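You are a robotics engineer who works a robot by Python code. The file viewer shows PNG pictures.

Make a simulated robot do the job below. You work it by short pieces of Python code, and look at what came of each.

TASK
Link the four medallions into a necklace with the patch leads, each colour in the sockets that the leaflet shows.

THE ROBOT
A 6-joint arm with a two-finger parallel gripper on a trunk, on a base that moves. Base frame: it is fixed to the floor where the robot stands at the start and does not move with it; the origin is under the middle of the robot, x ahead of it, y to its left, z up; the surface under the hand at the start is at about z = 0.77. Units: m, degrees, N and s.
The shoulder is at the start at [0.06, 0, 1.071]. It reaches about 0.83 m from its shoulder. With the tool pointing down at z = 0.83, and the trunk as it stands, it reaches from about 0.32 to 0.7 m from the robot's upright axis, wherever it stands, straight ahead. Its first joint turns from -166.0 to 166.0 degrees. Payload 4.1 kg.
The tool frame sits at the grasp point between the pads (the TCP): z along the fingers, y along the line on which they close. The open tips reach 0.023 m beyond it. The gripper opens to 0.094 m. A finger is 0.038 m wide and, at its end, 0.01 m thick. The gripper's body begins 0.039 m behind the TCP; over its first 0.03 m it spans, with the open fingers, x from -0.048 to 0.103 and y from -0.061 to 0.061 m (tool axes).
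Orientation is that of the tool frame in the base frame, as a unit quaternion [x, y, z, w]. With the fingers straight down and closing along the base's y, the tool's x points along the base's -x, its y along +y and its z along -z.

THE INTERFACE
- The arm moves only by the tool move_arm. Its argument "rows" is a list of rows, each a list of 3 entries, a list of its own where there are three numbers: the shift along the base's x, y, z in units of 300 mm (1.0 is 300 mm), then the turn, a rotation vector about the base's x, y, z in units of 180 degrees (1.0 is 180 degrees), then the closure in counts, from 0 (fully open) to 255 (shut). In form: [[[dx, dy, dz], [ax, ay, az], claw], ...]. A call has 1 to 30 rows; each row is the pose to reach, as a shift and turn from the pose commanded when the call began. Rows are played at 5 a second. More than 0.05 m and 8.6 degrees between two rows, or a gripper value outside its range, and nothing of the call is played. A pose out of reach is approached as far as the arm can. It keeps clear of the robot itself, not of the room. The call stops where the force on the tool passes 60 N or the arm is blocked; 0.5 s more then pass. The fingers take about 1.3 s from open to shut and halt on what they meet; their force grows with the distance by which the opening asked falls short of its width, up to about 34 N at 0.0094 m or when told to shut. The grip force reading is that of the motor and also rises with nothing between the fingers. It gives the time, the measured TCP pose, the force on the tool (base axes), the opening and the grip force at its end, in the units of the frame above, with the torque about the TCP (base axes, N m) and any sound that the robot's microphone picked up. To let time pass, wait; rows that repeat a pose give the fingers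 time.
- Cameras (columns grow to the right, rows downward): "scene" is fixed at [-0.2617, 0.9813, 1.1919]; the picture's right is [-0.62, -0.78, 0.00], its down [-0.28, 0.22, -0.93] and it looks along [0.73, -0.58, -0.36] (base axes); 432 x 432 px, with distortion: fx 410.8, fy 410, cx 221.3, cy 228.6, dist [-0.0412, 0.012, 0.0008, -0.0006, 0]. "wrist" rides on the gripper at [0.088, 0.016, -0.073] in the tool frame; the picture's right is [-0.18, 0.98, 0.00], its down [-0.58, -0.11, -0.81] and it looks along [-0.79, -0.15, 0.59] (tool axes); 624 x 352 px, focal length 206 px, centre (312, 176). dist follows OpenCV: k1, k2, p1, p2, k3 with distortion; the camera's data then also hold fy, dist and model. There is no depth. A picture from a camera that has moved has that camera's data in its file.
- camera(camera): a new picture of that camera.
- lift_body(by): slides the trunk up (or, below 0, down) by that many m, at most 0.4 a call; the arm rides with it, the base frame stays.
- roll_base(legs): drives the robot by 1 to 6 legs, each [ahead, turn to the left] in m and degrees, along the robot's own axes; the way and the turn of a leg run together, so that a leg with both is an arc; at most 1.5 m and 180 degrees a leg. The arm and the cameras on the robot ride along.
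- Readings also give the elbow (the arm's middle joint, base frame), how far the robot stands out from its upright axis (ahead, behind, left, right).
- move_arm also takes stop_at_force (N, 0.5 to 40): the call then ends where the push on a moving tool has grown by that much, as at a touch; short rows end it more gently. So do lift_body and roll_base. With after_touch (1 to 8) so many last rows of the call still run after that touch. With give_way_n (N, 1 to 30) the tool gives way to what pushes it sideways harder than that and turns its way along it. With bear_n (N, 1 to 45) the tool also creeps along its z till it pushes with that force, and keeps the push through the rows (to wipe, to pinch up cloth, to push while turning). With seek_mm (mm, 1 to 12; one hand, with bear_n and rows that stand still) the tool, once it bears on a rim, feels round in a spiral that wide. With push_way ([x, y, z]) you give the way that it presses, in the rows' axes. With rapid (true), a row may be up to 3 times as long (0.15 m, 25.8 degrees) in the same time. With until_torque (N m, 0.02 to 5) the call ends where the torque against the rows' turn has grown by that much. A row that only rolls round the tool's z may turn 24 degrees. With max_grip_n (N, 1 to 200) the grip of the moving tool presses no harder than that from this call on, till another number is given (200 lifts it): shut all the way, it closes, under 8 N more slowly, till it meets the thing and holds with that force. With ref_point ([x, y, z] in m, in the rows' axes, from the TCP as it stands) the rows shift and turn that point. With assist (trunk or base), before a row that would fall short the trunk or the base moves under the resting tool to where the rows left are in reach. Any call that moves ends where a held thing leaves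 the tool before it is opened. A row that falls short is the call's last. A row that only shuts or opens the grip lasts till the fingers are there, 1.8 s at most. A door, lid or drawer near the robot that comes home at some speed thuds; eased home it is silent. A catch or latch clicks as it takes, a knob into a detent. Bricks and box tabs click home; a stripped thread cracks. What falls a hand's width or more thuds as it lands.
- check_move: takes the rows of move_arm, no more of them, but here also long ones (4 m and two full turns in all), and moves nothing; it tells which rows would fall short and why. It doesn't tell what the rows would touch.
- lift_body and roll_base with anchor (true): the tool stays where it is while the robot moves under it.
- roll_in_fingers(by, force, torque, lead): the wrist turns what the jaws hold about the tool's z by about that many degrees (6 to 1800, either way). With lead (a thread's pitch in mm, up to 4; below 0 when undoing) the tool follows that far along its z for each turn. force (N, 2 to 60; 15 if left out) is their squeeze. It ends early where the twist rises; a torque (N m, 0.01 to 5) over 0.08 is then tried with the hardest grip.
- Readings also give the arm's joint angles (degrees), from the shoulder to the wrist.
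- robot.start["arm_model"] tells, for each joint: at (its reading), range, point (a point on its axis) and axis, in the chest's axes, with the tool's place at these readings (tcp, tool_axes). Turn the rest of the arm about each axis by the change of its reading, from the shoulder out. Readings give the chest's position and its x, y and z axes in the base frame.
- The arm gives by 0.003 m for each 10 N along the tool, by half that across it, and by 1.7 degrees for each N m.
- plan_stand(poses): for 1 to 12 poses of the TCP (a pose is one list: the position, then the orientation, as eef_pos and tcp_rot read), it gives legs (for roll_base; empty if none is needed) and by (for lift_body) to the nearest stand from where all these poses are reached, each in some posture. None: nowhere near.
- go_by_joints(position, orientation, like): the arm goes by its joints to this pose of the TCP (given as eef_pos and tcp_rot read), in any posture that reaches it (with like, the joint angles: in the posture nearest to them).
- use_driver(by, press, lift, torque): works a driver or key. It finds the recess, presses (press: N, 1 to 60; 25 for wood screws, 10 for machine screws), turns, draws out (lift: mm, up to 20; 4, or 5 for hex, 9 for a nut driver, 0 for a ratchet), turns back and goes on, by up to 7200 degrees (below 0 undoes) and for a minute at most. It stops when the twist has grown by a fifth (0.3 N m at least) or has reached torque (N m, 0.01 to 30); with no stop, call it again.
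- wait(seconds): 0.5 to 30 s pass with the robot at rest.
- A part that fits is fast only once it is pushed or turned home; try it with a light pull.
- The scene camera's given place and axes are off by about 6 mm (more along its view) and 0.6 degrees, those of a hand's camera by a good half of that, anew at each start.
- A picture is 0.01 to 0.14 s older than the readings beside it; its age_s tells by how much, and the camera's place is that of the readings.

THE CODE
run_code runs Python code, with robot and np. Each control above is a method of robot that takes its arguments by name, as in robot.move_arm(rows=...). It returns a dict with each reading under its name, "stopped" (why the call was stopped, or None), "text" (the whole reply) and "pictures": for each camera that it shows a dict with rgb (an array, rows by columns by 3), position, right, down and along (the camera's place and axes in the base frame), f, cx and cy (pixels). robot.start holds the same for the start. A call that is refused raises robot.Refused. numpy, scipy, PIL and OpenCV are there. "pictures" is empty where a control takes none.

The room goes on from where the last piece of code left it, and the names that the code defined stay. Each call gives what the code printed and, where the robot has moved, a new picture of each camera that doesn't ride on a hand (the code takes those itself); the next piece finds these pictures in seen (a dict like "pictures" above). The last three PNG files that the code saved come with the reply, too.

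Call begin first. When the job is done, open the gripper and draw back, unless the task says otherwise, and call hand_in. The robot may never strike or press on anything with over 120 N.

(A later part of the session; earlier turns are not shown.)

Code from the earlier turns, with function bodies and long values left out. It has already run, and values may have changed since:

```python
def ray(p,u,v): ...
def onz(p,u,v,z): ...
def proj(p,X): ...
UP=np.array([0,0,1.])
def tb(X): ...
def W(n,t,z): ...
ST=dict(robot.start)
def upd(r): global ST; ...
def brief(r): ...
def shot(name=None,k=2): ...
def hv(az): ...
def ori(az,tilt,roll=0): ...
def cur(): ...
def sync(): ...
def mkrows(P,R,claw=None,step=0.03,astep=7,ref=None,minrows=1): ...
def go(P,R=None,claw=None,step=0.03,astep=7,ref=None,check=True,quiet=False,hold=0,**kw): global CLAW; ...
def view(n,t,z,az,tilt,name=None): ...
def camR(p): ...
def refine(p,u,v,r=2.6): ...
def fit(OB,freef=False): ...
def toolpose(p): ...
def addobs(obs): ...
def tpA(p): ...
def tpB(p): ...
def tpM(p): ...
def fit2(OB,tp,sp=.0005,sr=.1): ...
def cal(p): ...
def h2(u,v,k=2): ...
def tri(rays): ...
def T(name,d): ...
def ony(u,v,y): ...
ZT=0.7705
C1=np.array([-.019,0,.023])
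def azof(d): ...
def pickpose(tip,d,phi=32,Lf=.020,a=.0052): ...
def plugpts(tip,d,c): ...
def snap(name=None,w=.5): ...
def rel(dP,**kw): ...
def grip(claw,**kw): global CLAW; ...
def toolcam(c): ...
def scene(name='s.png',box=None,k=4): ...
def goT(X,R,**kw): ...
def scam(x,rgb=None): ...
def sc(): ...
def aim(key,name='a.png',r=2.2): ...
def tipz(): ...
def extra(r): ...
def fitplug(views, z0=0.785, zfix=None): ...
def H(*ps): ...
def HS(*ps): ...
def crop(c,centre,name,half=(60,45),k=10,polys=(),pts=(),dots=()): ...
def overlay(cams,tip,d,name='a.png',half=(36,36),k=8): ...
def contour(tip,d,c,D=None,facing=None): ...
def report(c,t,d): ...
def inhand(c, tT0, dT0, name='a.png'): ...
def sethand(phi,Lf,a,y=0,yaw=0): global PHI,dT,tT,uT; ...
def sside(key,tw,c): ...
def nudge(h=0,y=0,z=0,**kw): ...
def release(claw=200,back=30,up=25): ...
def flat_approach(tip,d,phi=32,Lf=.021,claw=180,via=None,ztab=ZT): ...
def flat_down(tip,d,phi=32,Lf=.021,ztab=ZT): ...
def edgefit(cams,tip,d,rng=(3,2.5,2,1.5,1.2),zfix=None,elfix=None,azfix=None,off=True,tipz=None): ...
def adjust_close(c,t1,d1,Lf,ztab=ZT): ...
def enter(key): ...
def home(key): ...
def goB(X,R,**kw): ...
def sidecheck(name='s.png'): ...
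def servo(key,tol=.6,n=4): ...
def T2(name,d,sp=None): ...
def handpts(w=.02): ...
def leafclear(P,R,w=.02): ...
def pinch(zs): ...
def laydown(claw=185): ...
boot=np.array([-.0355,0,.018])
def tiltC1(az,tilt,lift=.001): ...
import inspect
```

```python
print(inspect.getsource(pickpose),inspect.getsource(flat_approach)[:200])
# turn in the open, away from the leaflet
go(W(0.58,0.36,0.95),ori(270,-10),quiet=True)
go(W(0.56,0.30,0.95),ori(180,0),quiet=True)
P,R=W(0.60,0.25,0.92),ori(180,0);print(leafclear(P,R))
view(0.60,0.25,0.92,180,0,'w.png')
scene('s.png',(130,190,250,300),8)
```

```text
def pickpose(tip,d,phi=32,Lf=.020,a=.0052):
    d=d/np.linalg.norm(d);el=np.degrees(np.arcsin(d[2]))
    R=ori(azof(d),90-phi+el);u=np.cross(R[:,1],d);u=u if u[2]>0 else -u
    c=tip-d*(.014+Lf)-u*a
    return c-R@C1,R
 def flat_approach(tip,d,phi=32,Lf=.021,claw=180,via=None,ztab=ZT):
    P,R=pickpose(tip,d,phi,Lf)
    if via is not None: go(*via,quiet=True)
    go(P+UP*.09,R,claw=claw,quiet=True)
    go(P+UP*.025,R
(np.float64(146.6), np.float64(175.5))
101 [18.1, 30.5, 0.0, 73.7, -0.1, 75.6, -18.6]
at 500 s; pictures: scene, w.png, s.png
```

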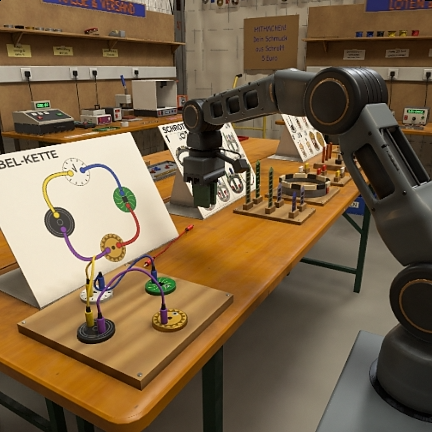

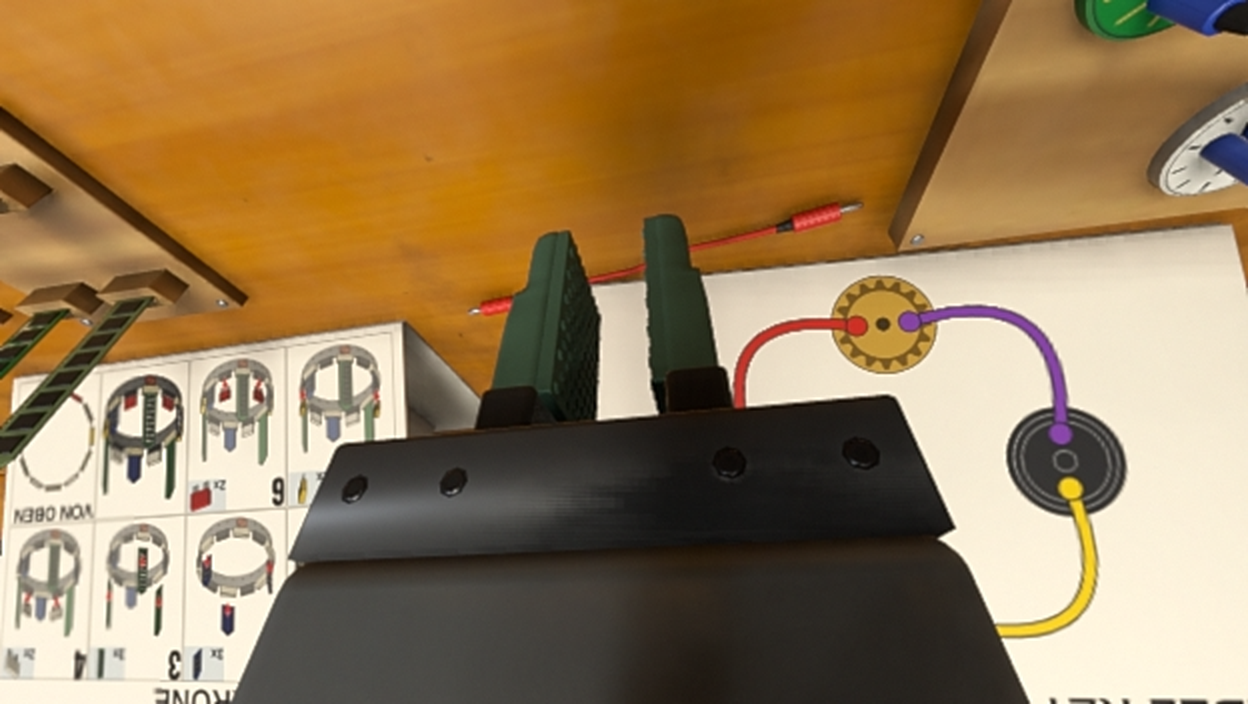

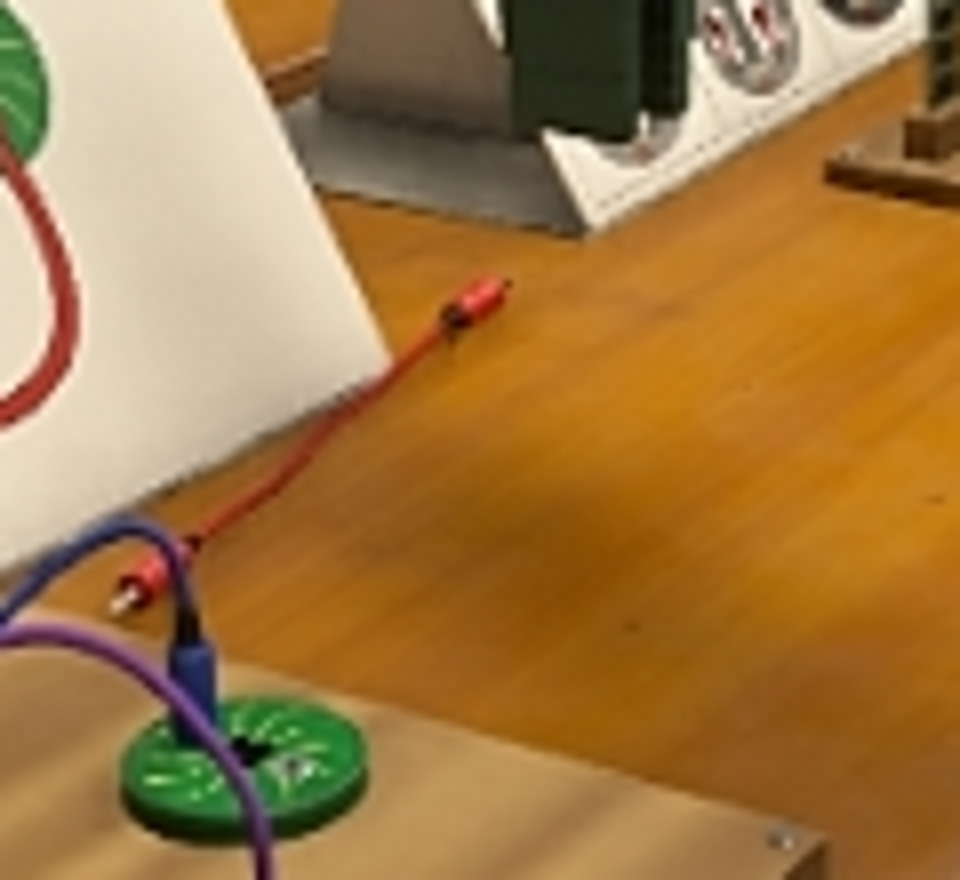

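```python
tipR=W(0.6832,0.381,ZT+.00575);dR=hv(99.9)
for roll in (0,-4,-6,-8):
    R=ori(100,0,roll);Pt=tipR-dR*.027;Pt[2]=ZT+.002
    print(roll,leafclear(Pt-R@np.array([0,0,.023]),R,.022))
R=ori(100,0,-6);Pt=tipR-dR*.027;Pt[2]=ZT+.002;Pp=Pt-R@np.array([0,0,.023])
go(W(0.62,0.30,0.92),R,claw=195,quiet=True)
go(Pp+UP*.07,R,quiet=True)
go(Pp+UP*.03,R,step=.01)
c=snap('w.png')
t1,d1=edgefit([c],tipR,dR,zfix=ZT+.00575,elfix=0,rng=(4,3,2.5,2,1.5,1.2))
overlay([c],t1,d1,'b.png',half=(45,45),k=8);report(c,t1,d1)
scene('s.png',(70,170,220,310),6)
```

```text
0 (np.float64(4.9), np.float64(50.0))
-4 (np.float64(10.6), np.float64(62.3))
-6 (np.float64(13.4), np.float64(68.3))
-8 (np.float64(16.3), np.float64(74.2))
stop None | ntz [0.6855 0.3541 0.8253] F [0.4, -0.8, -0.8] T [0.0, 0.0, -0.06] w 0.0218 0.1 J [6.3, 44.0, 0.0, 67.7, 1.8, 62.5, 72.8]
tip [0.683  0.3814 0.7763] az 100.3 el 0.2 mid [0.6879 0.3549 0.7762] boot [0.692  0.3322 0.7762] rms 0.25 [-0. -0.]
tip in tool [27.2 -2.9 49.6] phi 90.3 yaw -0.3 Lf 32.1 a -26.8 ygrip -2.7
at 507 s; pictures: scene, w.png, b.png, s.png
```

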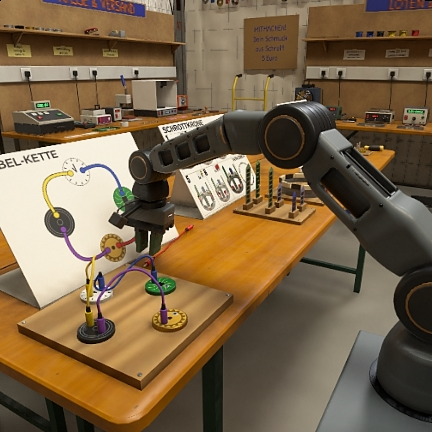

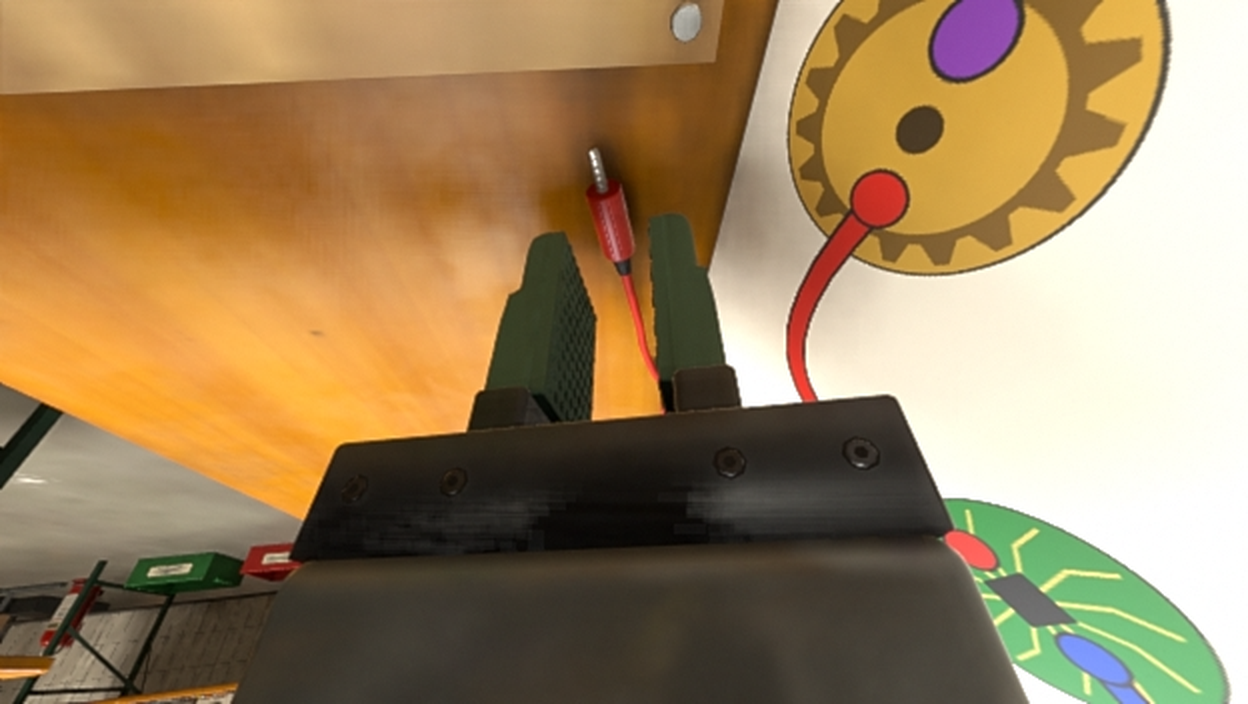

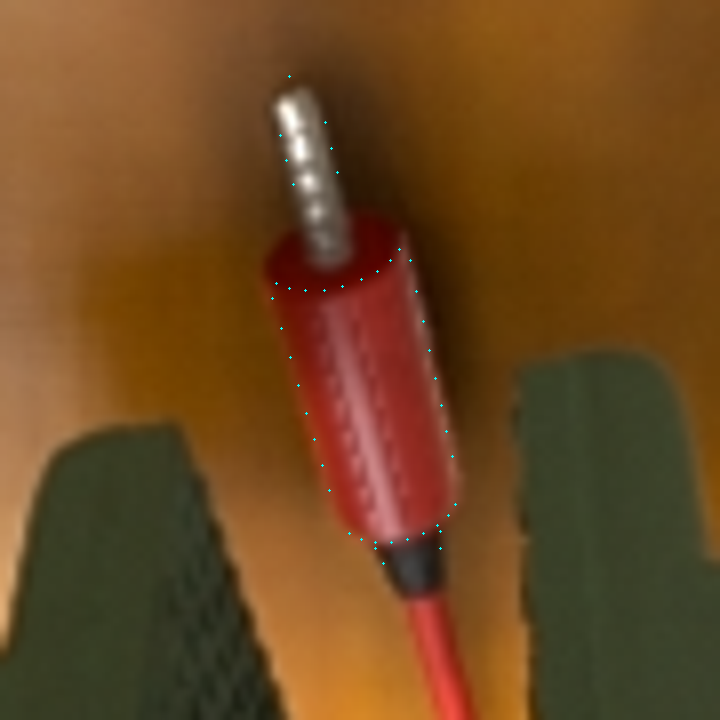

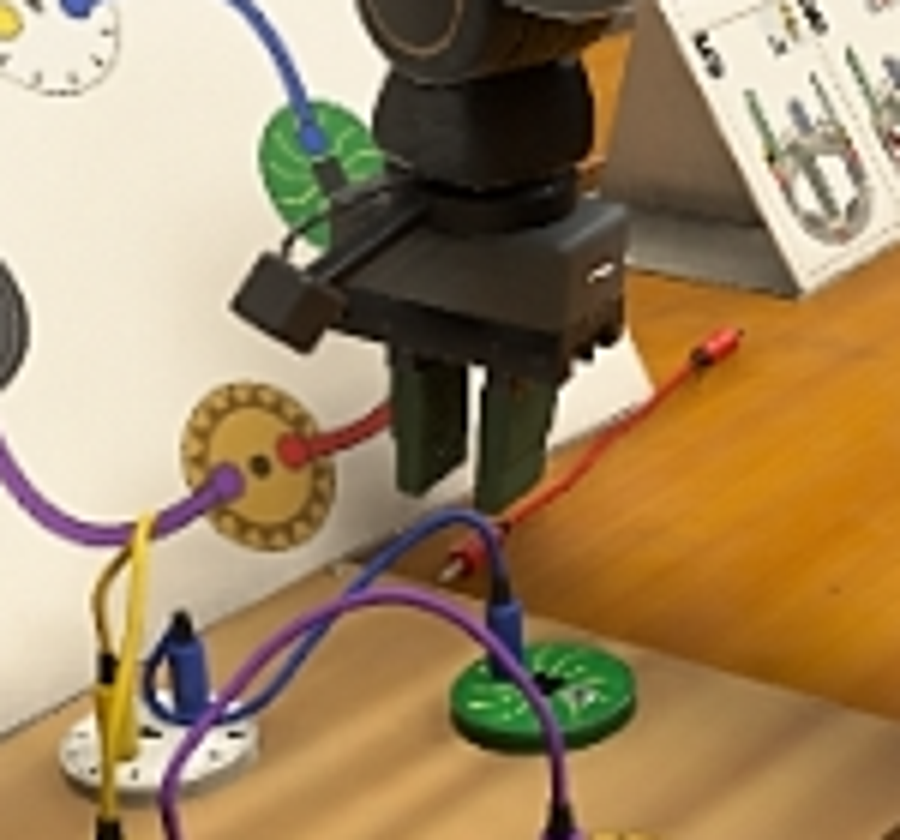

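```python
go(Pp+UP*.008,R,step=.005,stop_at_force=3,quiet=True)
r_=rel(-UP*.013,step=.001,stop_at_force=2.5)
c=snap();zb=(c['P']+c['R']@np.array([0,0,.023]))[2];print('tip centre z',zb,leafclear(c['P'],c['R'],.022))
assert zb<ZT+.0042
rel(UP*.0003,hold=1,quiet=True);grip(255)
rel(UP*.015,step=.005)
c=snap('w.png')
```

```text
stop stopped in row 12: the force on the tool changed by as much as was asked; the commanded pose now lies on the row's line, as far along as the tool got | ntz [0.6842 0.3553 0.7954] F [0.0, 0.2, 0.4] T [-0.01, 0.01, 0.0] w 0.0218 0.1 J [6.3, 45.9, 0.0, 70.0, 1.9, 58.5, 72.6]
tip centre z 0.7727480533108465 (np.float64(14.3), np.float64(69.3))
stop None | ntz [0.6842 0.3553 0.7954] F [0.2, 0.5, -0.5] T [-0.02, -0.02, -0.02] w 0.0106 34.2 J [6.3, 45.9, 0.0, 70.0, 1.8, 58.4, 72.6]
stop None | ntz [0.6855 0.3547 0.8101] F [-0.5, 0.3, -0.6] T [0.02, 0.04, 0.0] w 0.0106 34.3 J [6.3, 45.0, 0.0, 68.7, 1.8, 60.5, 72.7]
at 515 s; pictures: scene, w.png
```

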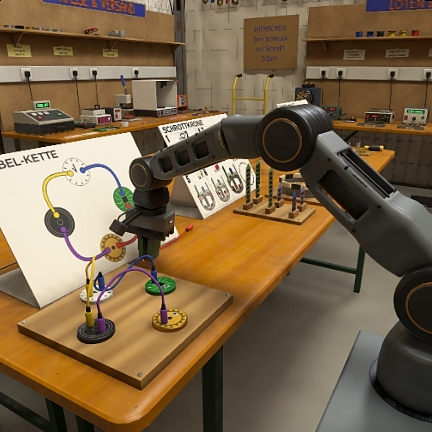

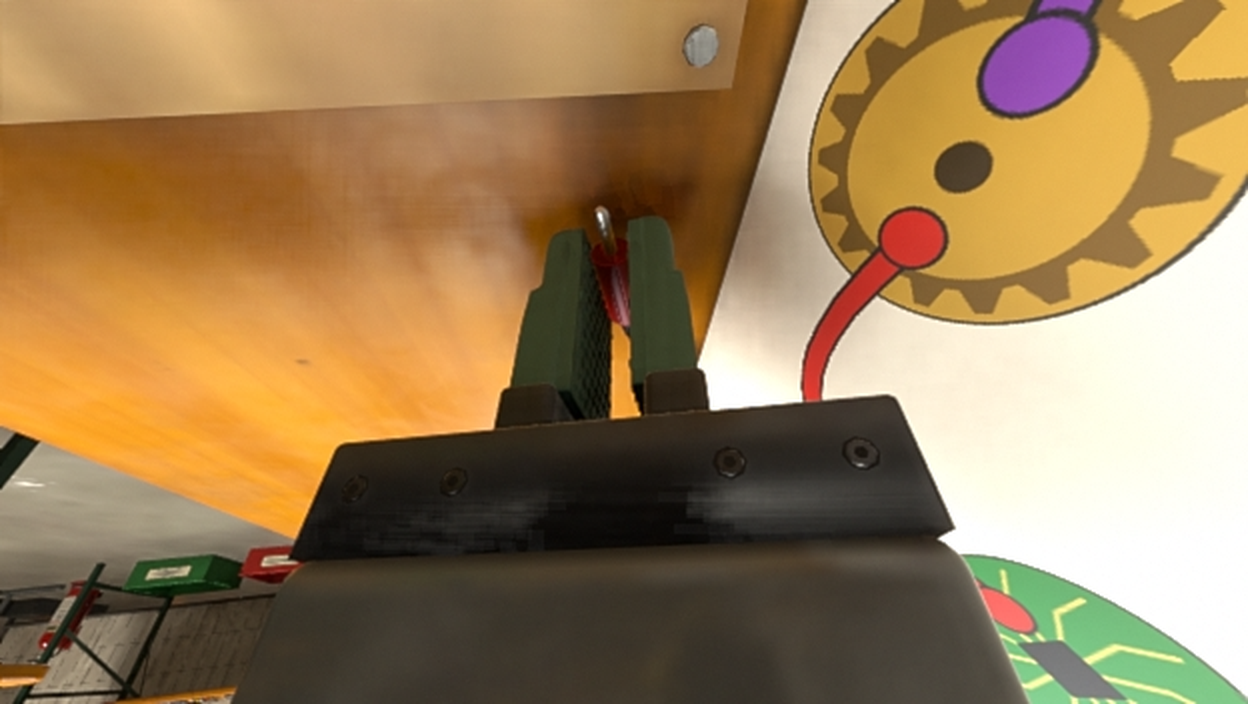

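```python
go(W(0.675,0.354,0.84),ori(100,0,-3),step=.01,quiet=True)
go(W(0.53,0.34,0.84),ori(85,0),step=.015)
c=snap('w.png');scene('s.png',(110,180,260,320),6)
```

```text
stop None | ntz [0.5306 0.3382 0.8413] F [0.9, 0.7, -0.6] T [0.02, 0.04, -0.02] w 0.0106 33.9 J [10.0, 19.3, 0.0, 104.9, -0.1, 56.3, 84.6]
at 519 s; pictures: scene, w.png, s.png
```

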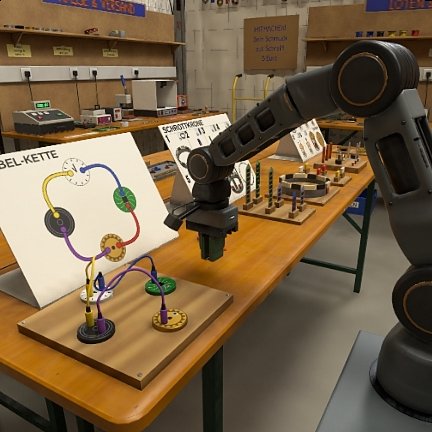

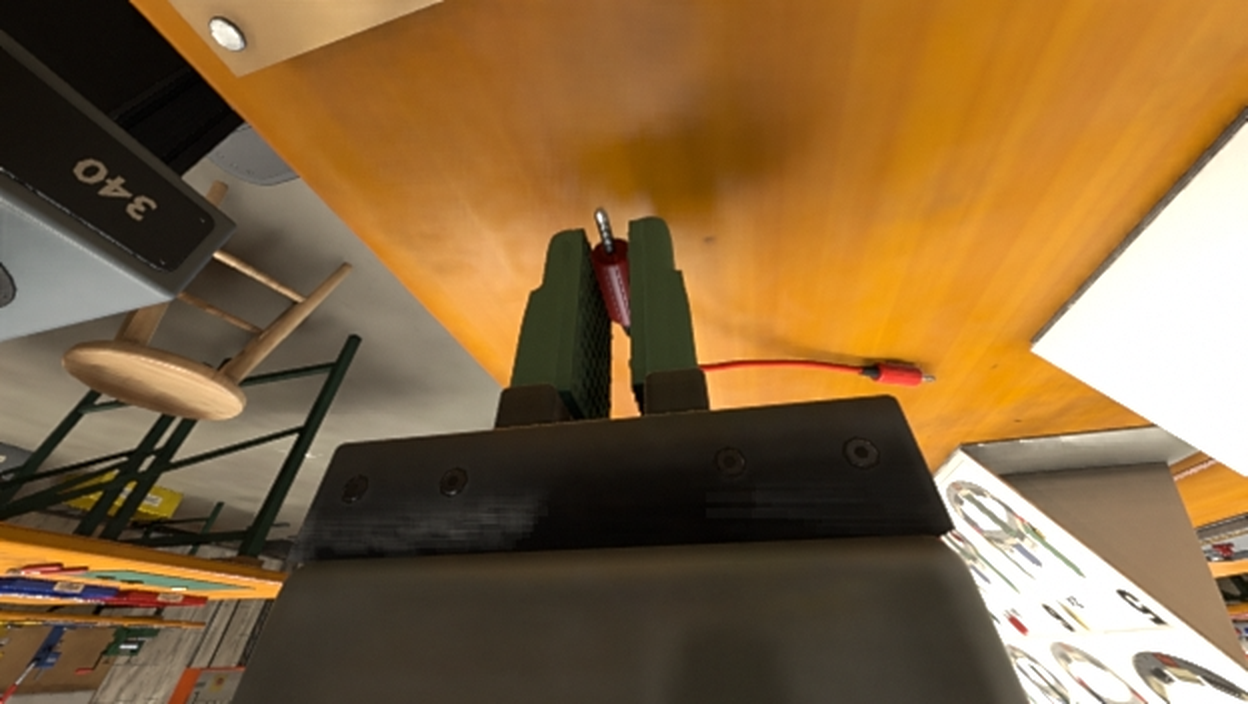

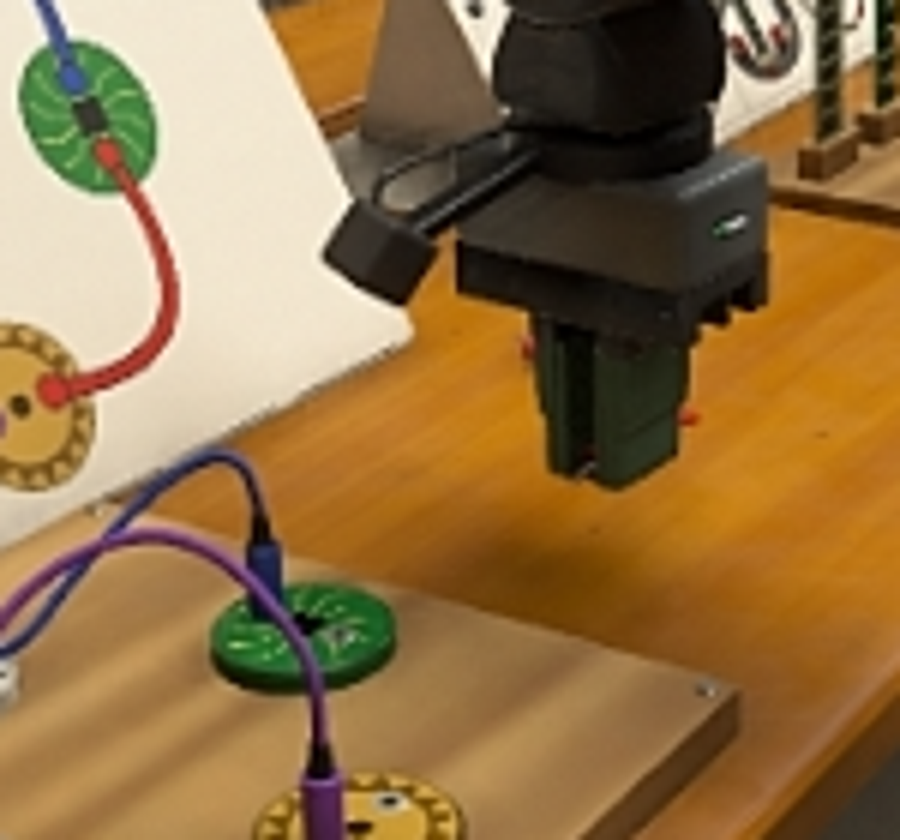

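```python
a=onz(c,*h2(934,379),ZT+.00575);b=onz(c,*h2(862,370),ZT+.00575);print(tb(a),tb(b),azof(a-b))
go(W(0.50,0.34,0.90),ori(80,0),step=.012)
c=snap('w.png');scene('s.png',(110,180,260,320),6)
```

```text
[0.6797682  0.16896802 0.77625   ] [0.63606471 0.19071172 0.77625   ] 333.5483798613605
stop None | ntz [0.5018 0.339  0.8997] F [0.2, -0.9, -0.1] T [0.01, -0.02, -0.01] w 0.0106 34.2 J [10.7, 10.0, 0.0, 106.5, 0.0, 63.7, 88.6]
at 522 s; pictures: scene, w.png, s.png
```

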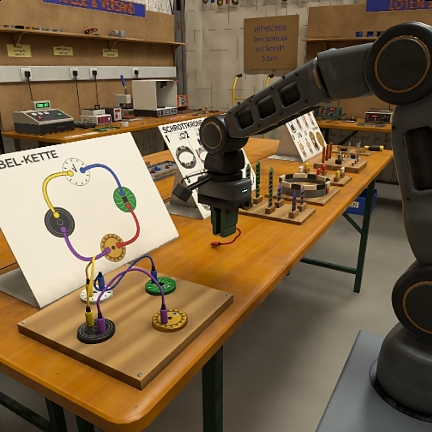

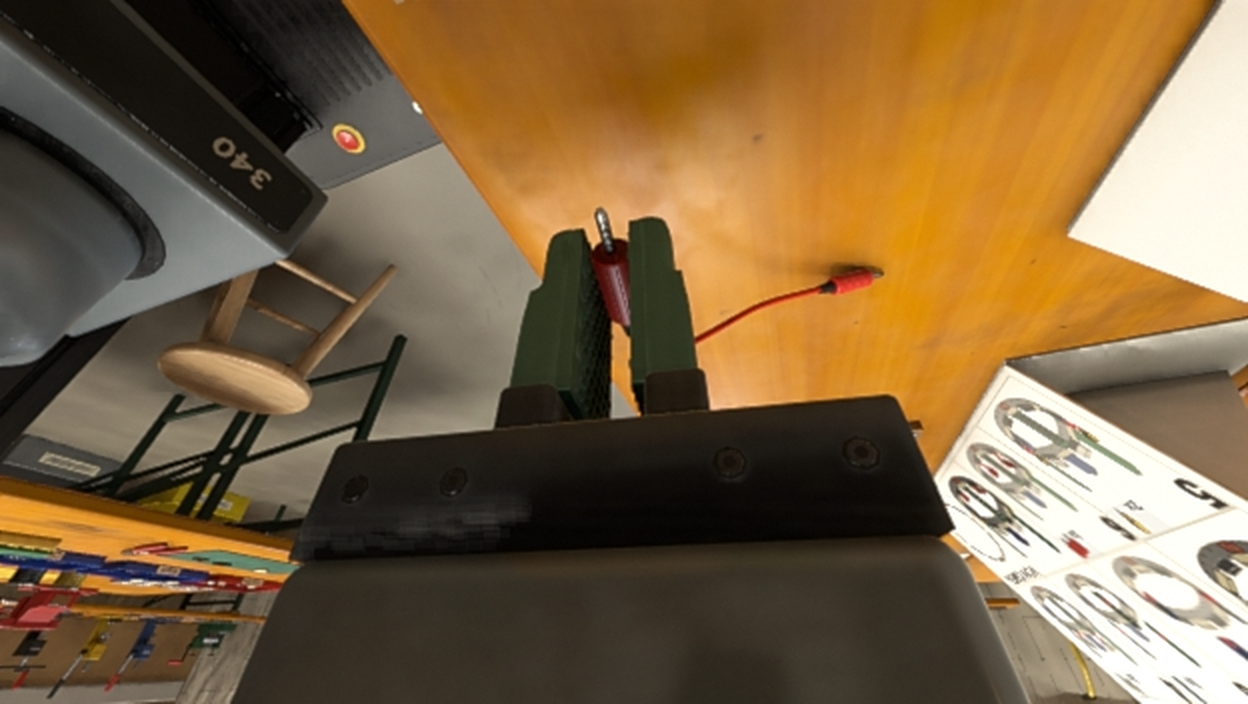

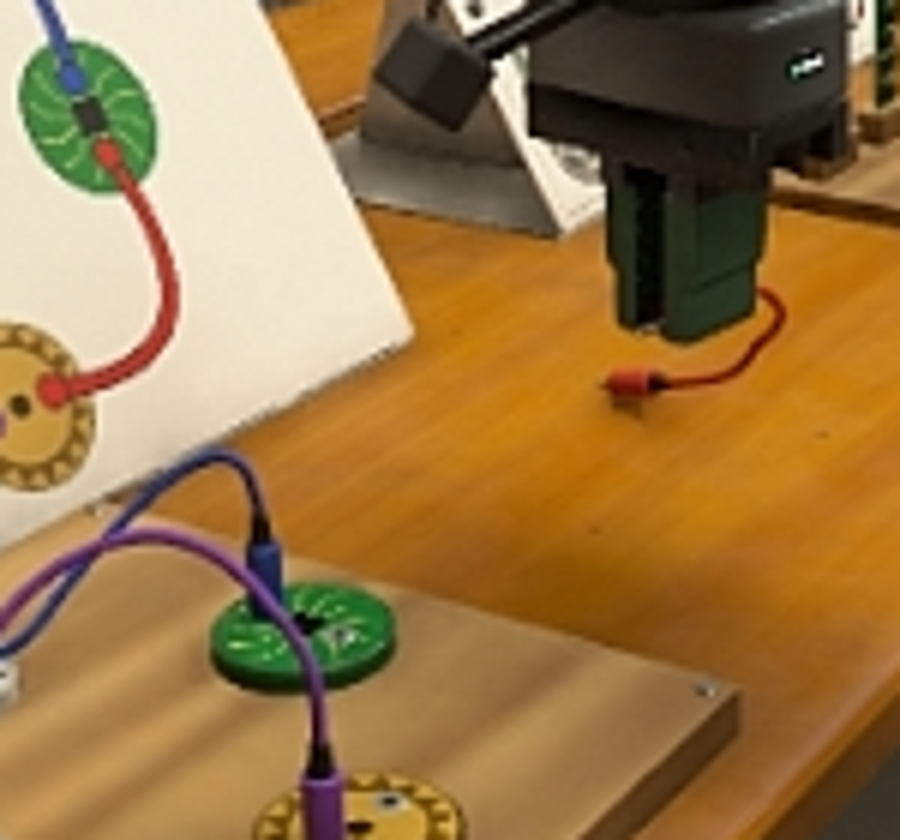

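```python
a=onz(c,*h2(884,271),ZT+.00575);b=onz(c,*h2(821,289),ZT+.00575);print(tb(a),tb(b),azof(a-b))
go(W(0.52,0.33,0.955),ori(80,0),step=.01)
c=snap('w.png');scene('s.png',(170,160,280,270),9)
```

```text
[0.62405155 0.19559822 0.77625   ] [0.58719478 0.19223263 0.77625   ] 5.217523699736056
stop None | ntz [0.5212 0.3293 0.9551] F [-0.7, 0.5, 0.1] T [0.0, 0.02, -0.01] w 0.0106 34.0 J [11.5, 11.2, 0.0, 95.4, 0.0, 73.6, 88.4]
at 525 s; pictures: scene, w.png, s.png
```

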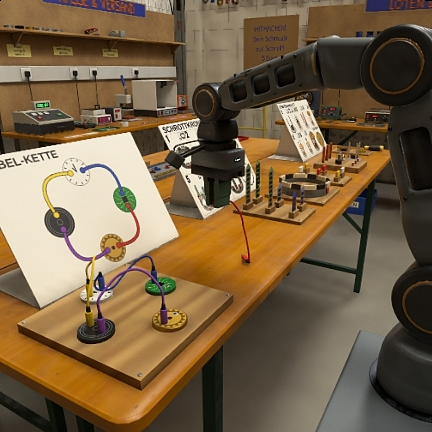

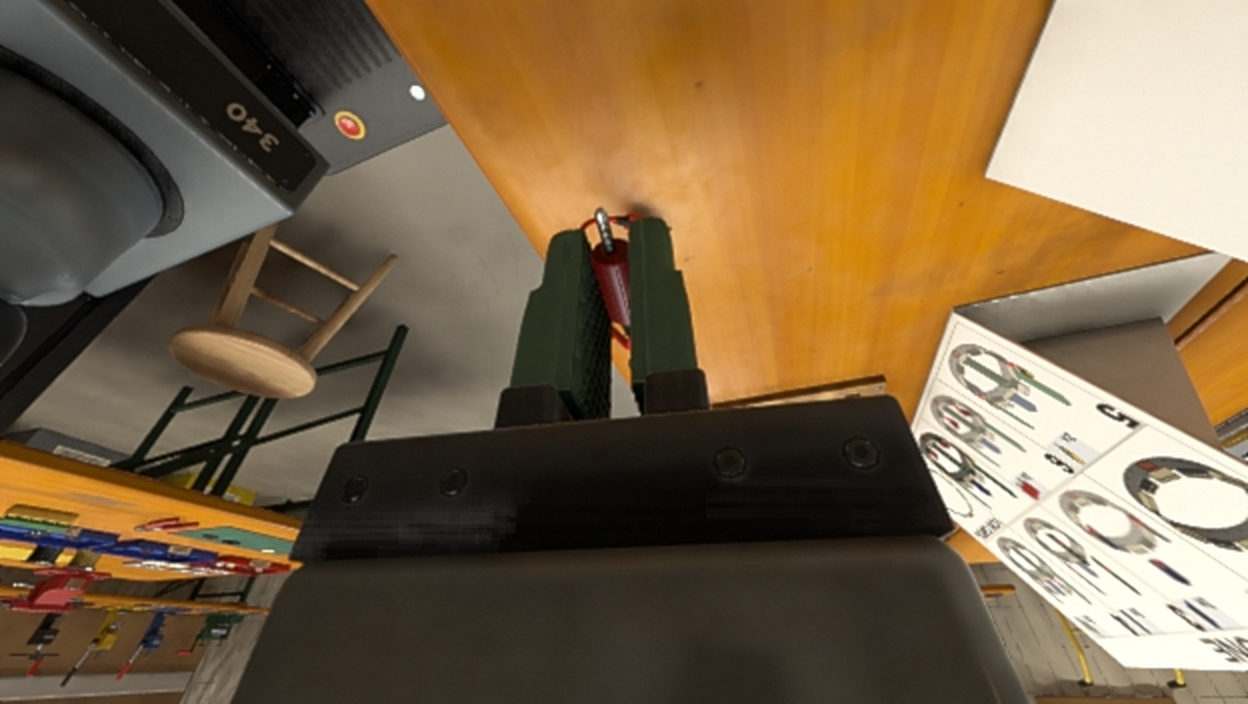

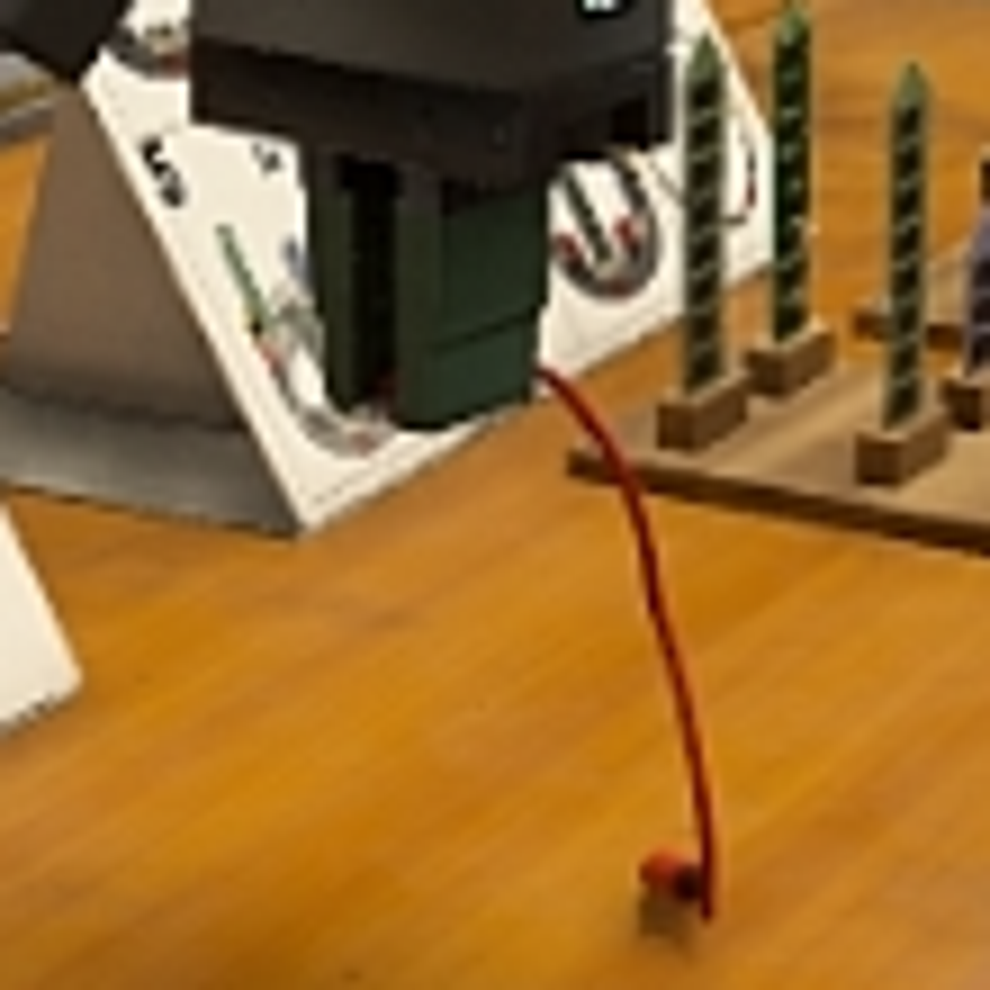

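```python
go(W(0.53,0.31,1.035),ori(90,0),step=.008,quiet=True)
go(W(0.55,0.30,1.035),ori(180,0),step=.01,astep=5,quiet=True)
go(W(0.545,0.30,1.035),ori(270,0),step=.01,astep=5)
c=snap('w.png',1.5);scene('s.png',(140,140,280,300),6)
```

```text
stop None | ntz [0.5458 0.2993 1.0361] F [-0.2, -0.4, 0.3] T [-0.02, -0.03, -0.01] w 0.0106 33.6 J [14.4, 16.1, 0.0, 75.2, 0.0, 88.6, -104.9]
at 542 s; pictures: scene, w.png, s.png
```

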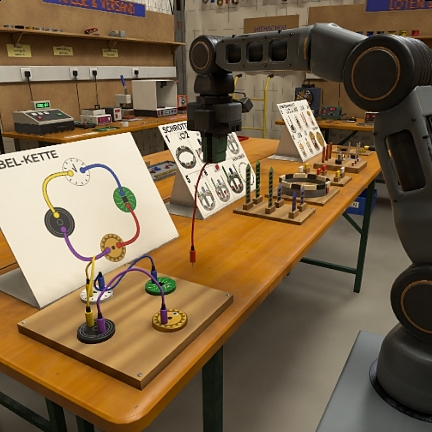

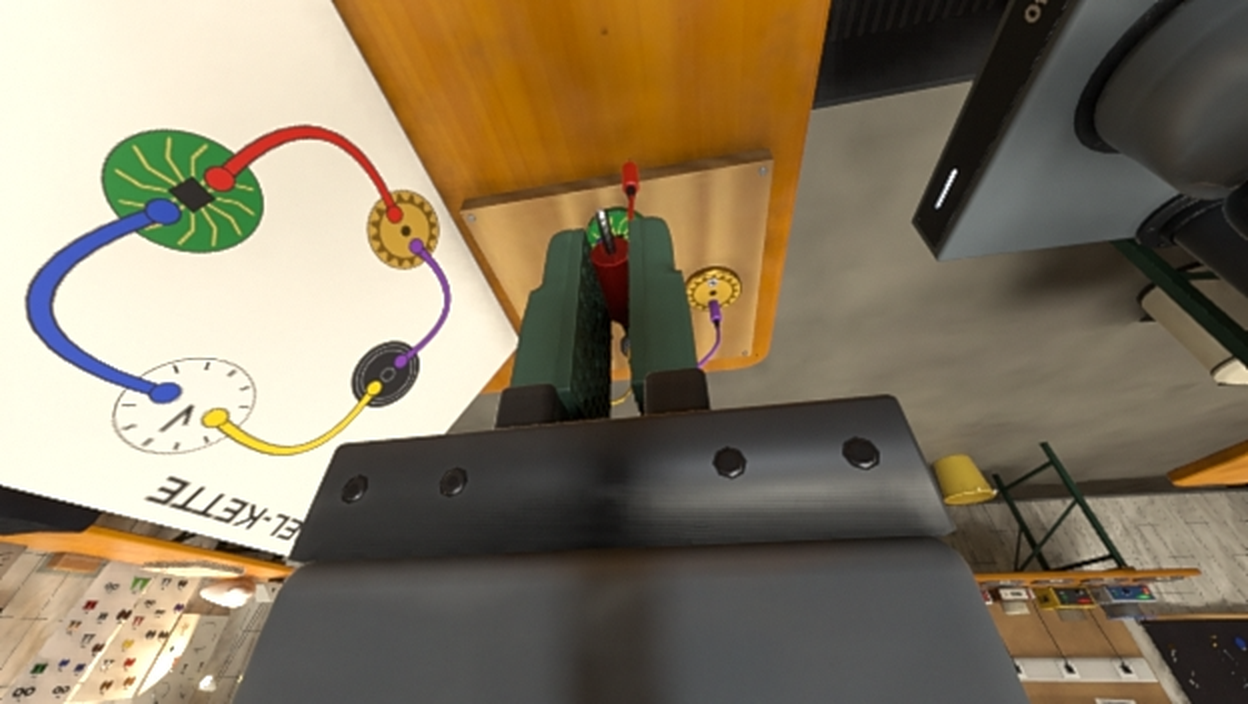

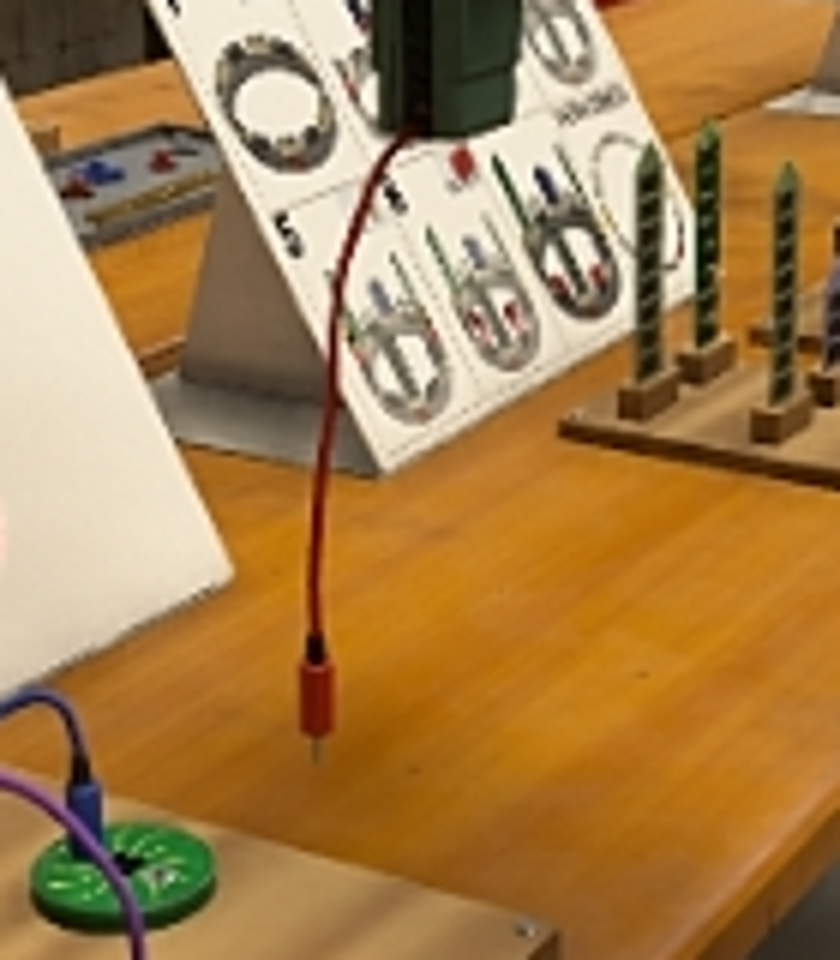

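```python
R=ori(270,0)
go(W(0.55,0.295,1.008),R,step=.006,quiet=True)
for p in ((0.55,0.255,0.965),(0.55,0.20,0.90),(0.55,0.145,0.84),(0.55,0.115,0.812)):
    go(W(*p),R,step=.008,quiet=True,stop_at_force=4)
c=snap('w.png');scene('s.png',(150,170,290,310),6);brief(ST)
```

```text
stop None | ntz [0.5497 0.1147 0.8128] F [0.3, -0.1, 0.0] T [-0.01, -0.01, 0.0] w 0.0106 34.2 J [33.8, 39.2, 0.0, 78.4, 0.0, 62.3, -124.1]
at 557 s; pictures: scene, w.png, s.png
```

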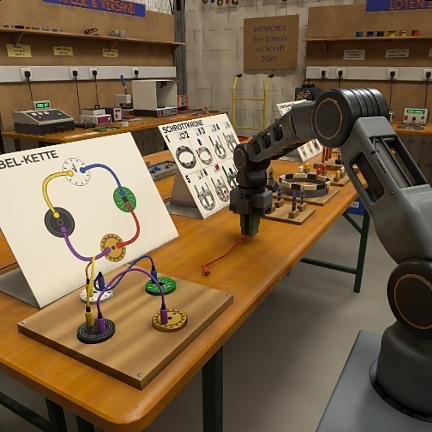

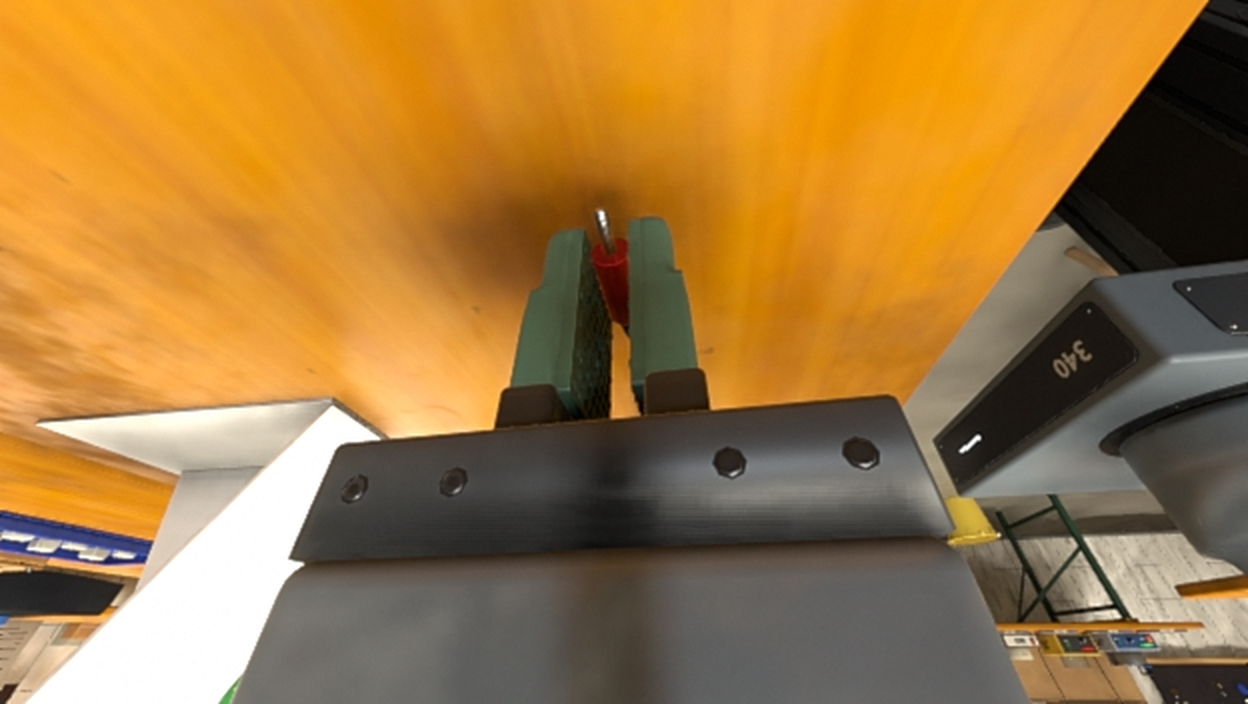

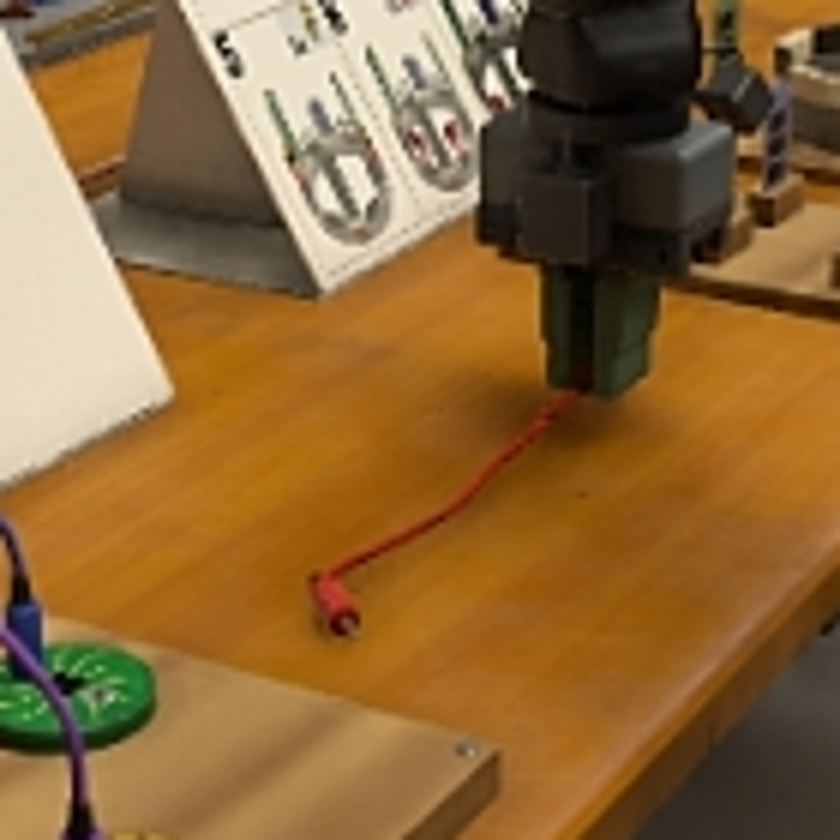

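```python
s2=sc()
def SP(x,y,box,k): return np.array(h2(x,y,k))+box[:2]
bx=(150,170,290,310)
a=onz(s2,*SP(360,630,bx,6),ZT+.00575);b=onz(s2,*SP(318,577,bx,6),ZT+.00575);print(tb(a),tb(b),azof(a-b))
go(W(0.51,0.095,0.812),ori(260,0),step=.006,stop_at_force=4)
scene('s.png',bx,6)
```

```text
[0.5338011  0.34286572 0.77625   ] [0.56922046 0.31415867 0.77625   ] 140.97556435969716
stop None | ntz [0.5106 0.0927 0.8126] F [-0.2, -0.4, 0.0] T [0.01, -0.01, -0.01] w 0.0106 33.8 J [38.2, 35.6, 0.0, 84.7, 0.2, 59.6, -118.7]
at 559 s; pictures: scene, s.png
```

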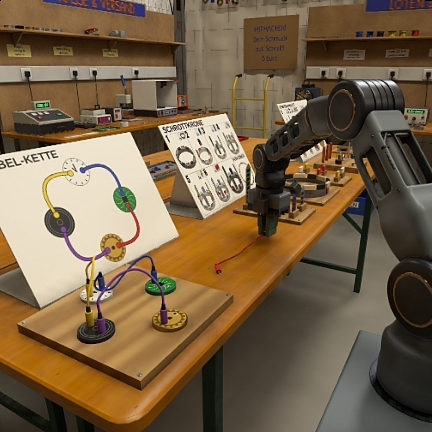

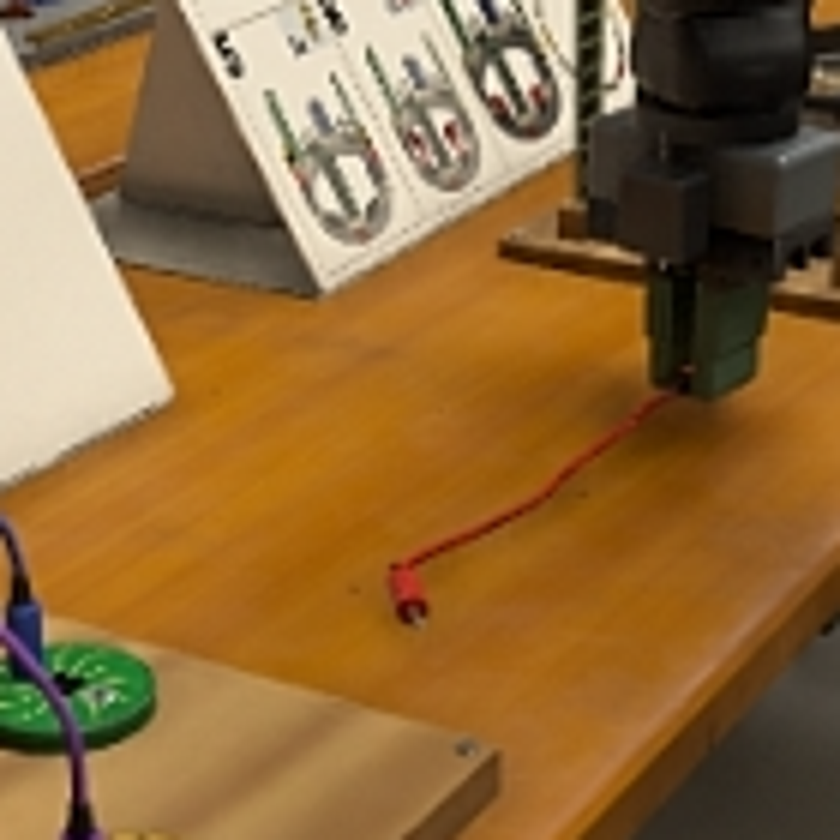

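```python
laydown(195)
go(W(0.52,0.15,0.93),ori(240,0),quiet=True)
go(W(0.56,0.27,0.90),ori(130,10),quiet=True)
c=snap('w.png');scene('s.png',bx,6)
for A_ in (120,130,140):
    P,R=pickpose(W(0.515,0.32,ZT+.00575),hv(A_),32,.0205)
    print(A_,leafclear(P,R),robot.check_move(rows=mkrows(P,R,None,.1,20))['text'][:200])
```

```text
stop None | ntz [0.5113 0.094  0.7957] F [0.3, 0.4, 1.6] T [0.04, 0.01, 0.01] w 0.0106 33.8 J [38.0, 36.8, 0.0, 85.6, 0.2, 57.4, -118.5]
stop None | ntz [0.5115 0.0935 0.7957] F [-0.2, 0.4, 0.2] T [0.02, 0.01, 0.02] w 0.0226 0.1 J [38.0, 36.9, 0.0, 85.4, 0.2, 57.5, -118.5]
stop None | ntz [0.512  0.0947 0.8355] F [-0.2, -0.3, -0.1] T [-0.01, -0.03, 0.02] w 0.0226 0.0 J [38.0, 33.8, 0.0, 83.1, 0.2, 62.9, -118.5]
120 (np.float64(102.1), np.float64(81.2)) every row is in reach
130 (np.float64(89.9), np.float64(56.4)) every row is in reach
140 (np.float64(81.8), np.float64(35.3)) would fall short: row 3 (row 3: joint 5 at its end (1 is at the shoulder); short by 0.004 m and 3.0 degrees; the last pose is in reach with the trunk moved by 0.05 m; with assist the robot looks for a
at 571 s; pictures: scene, w.png, s.png
```

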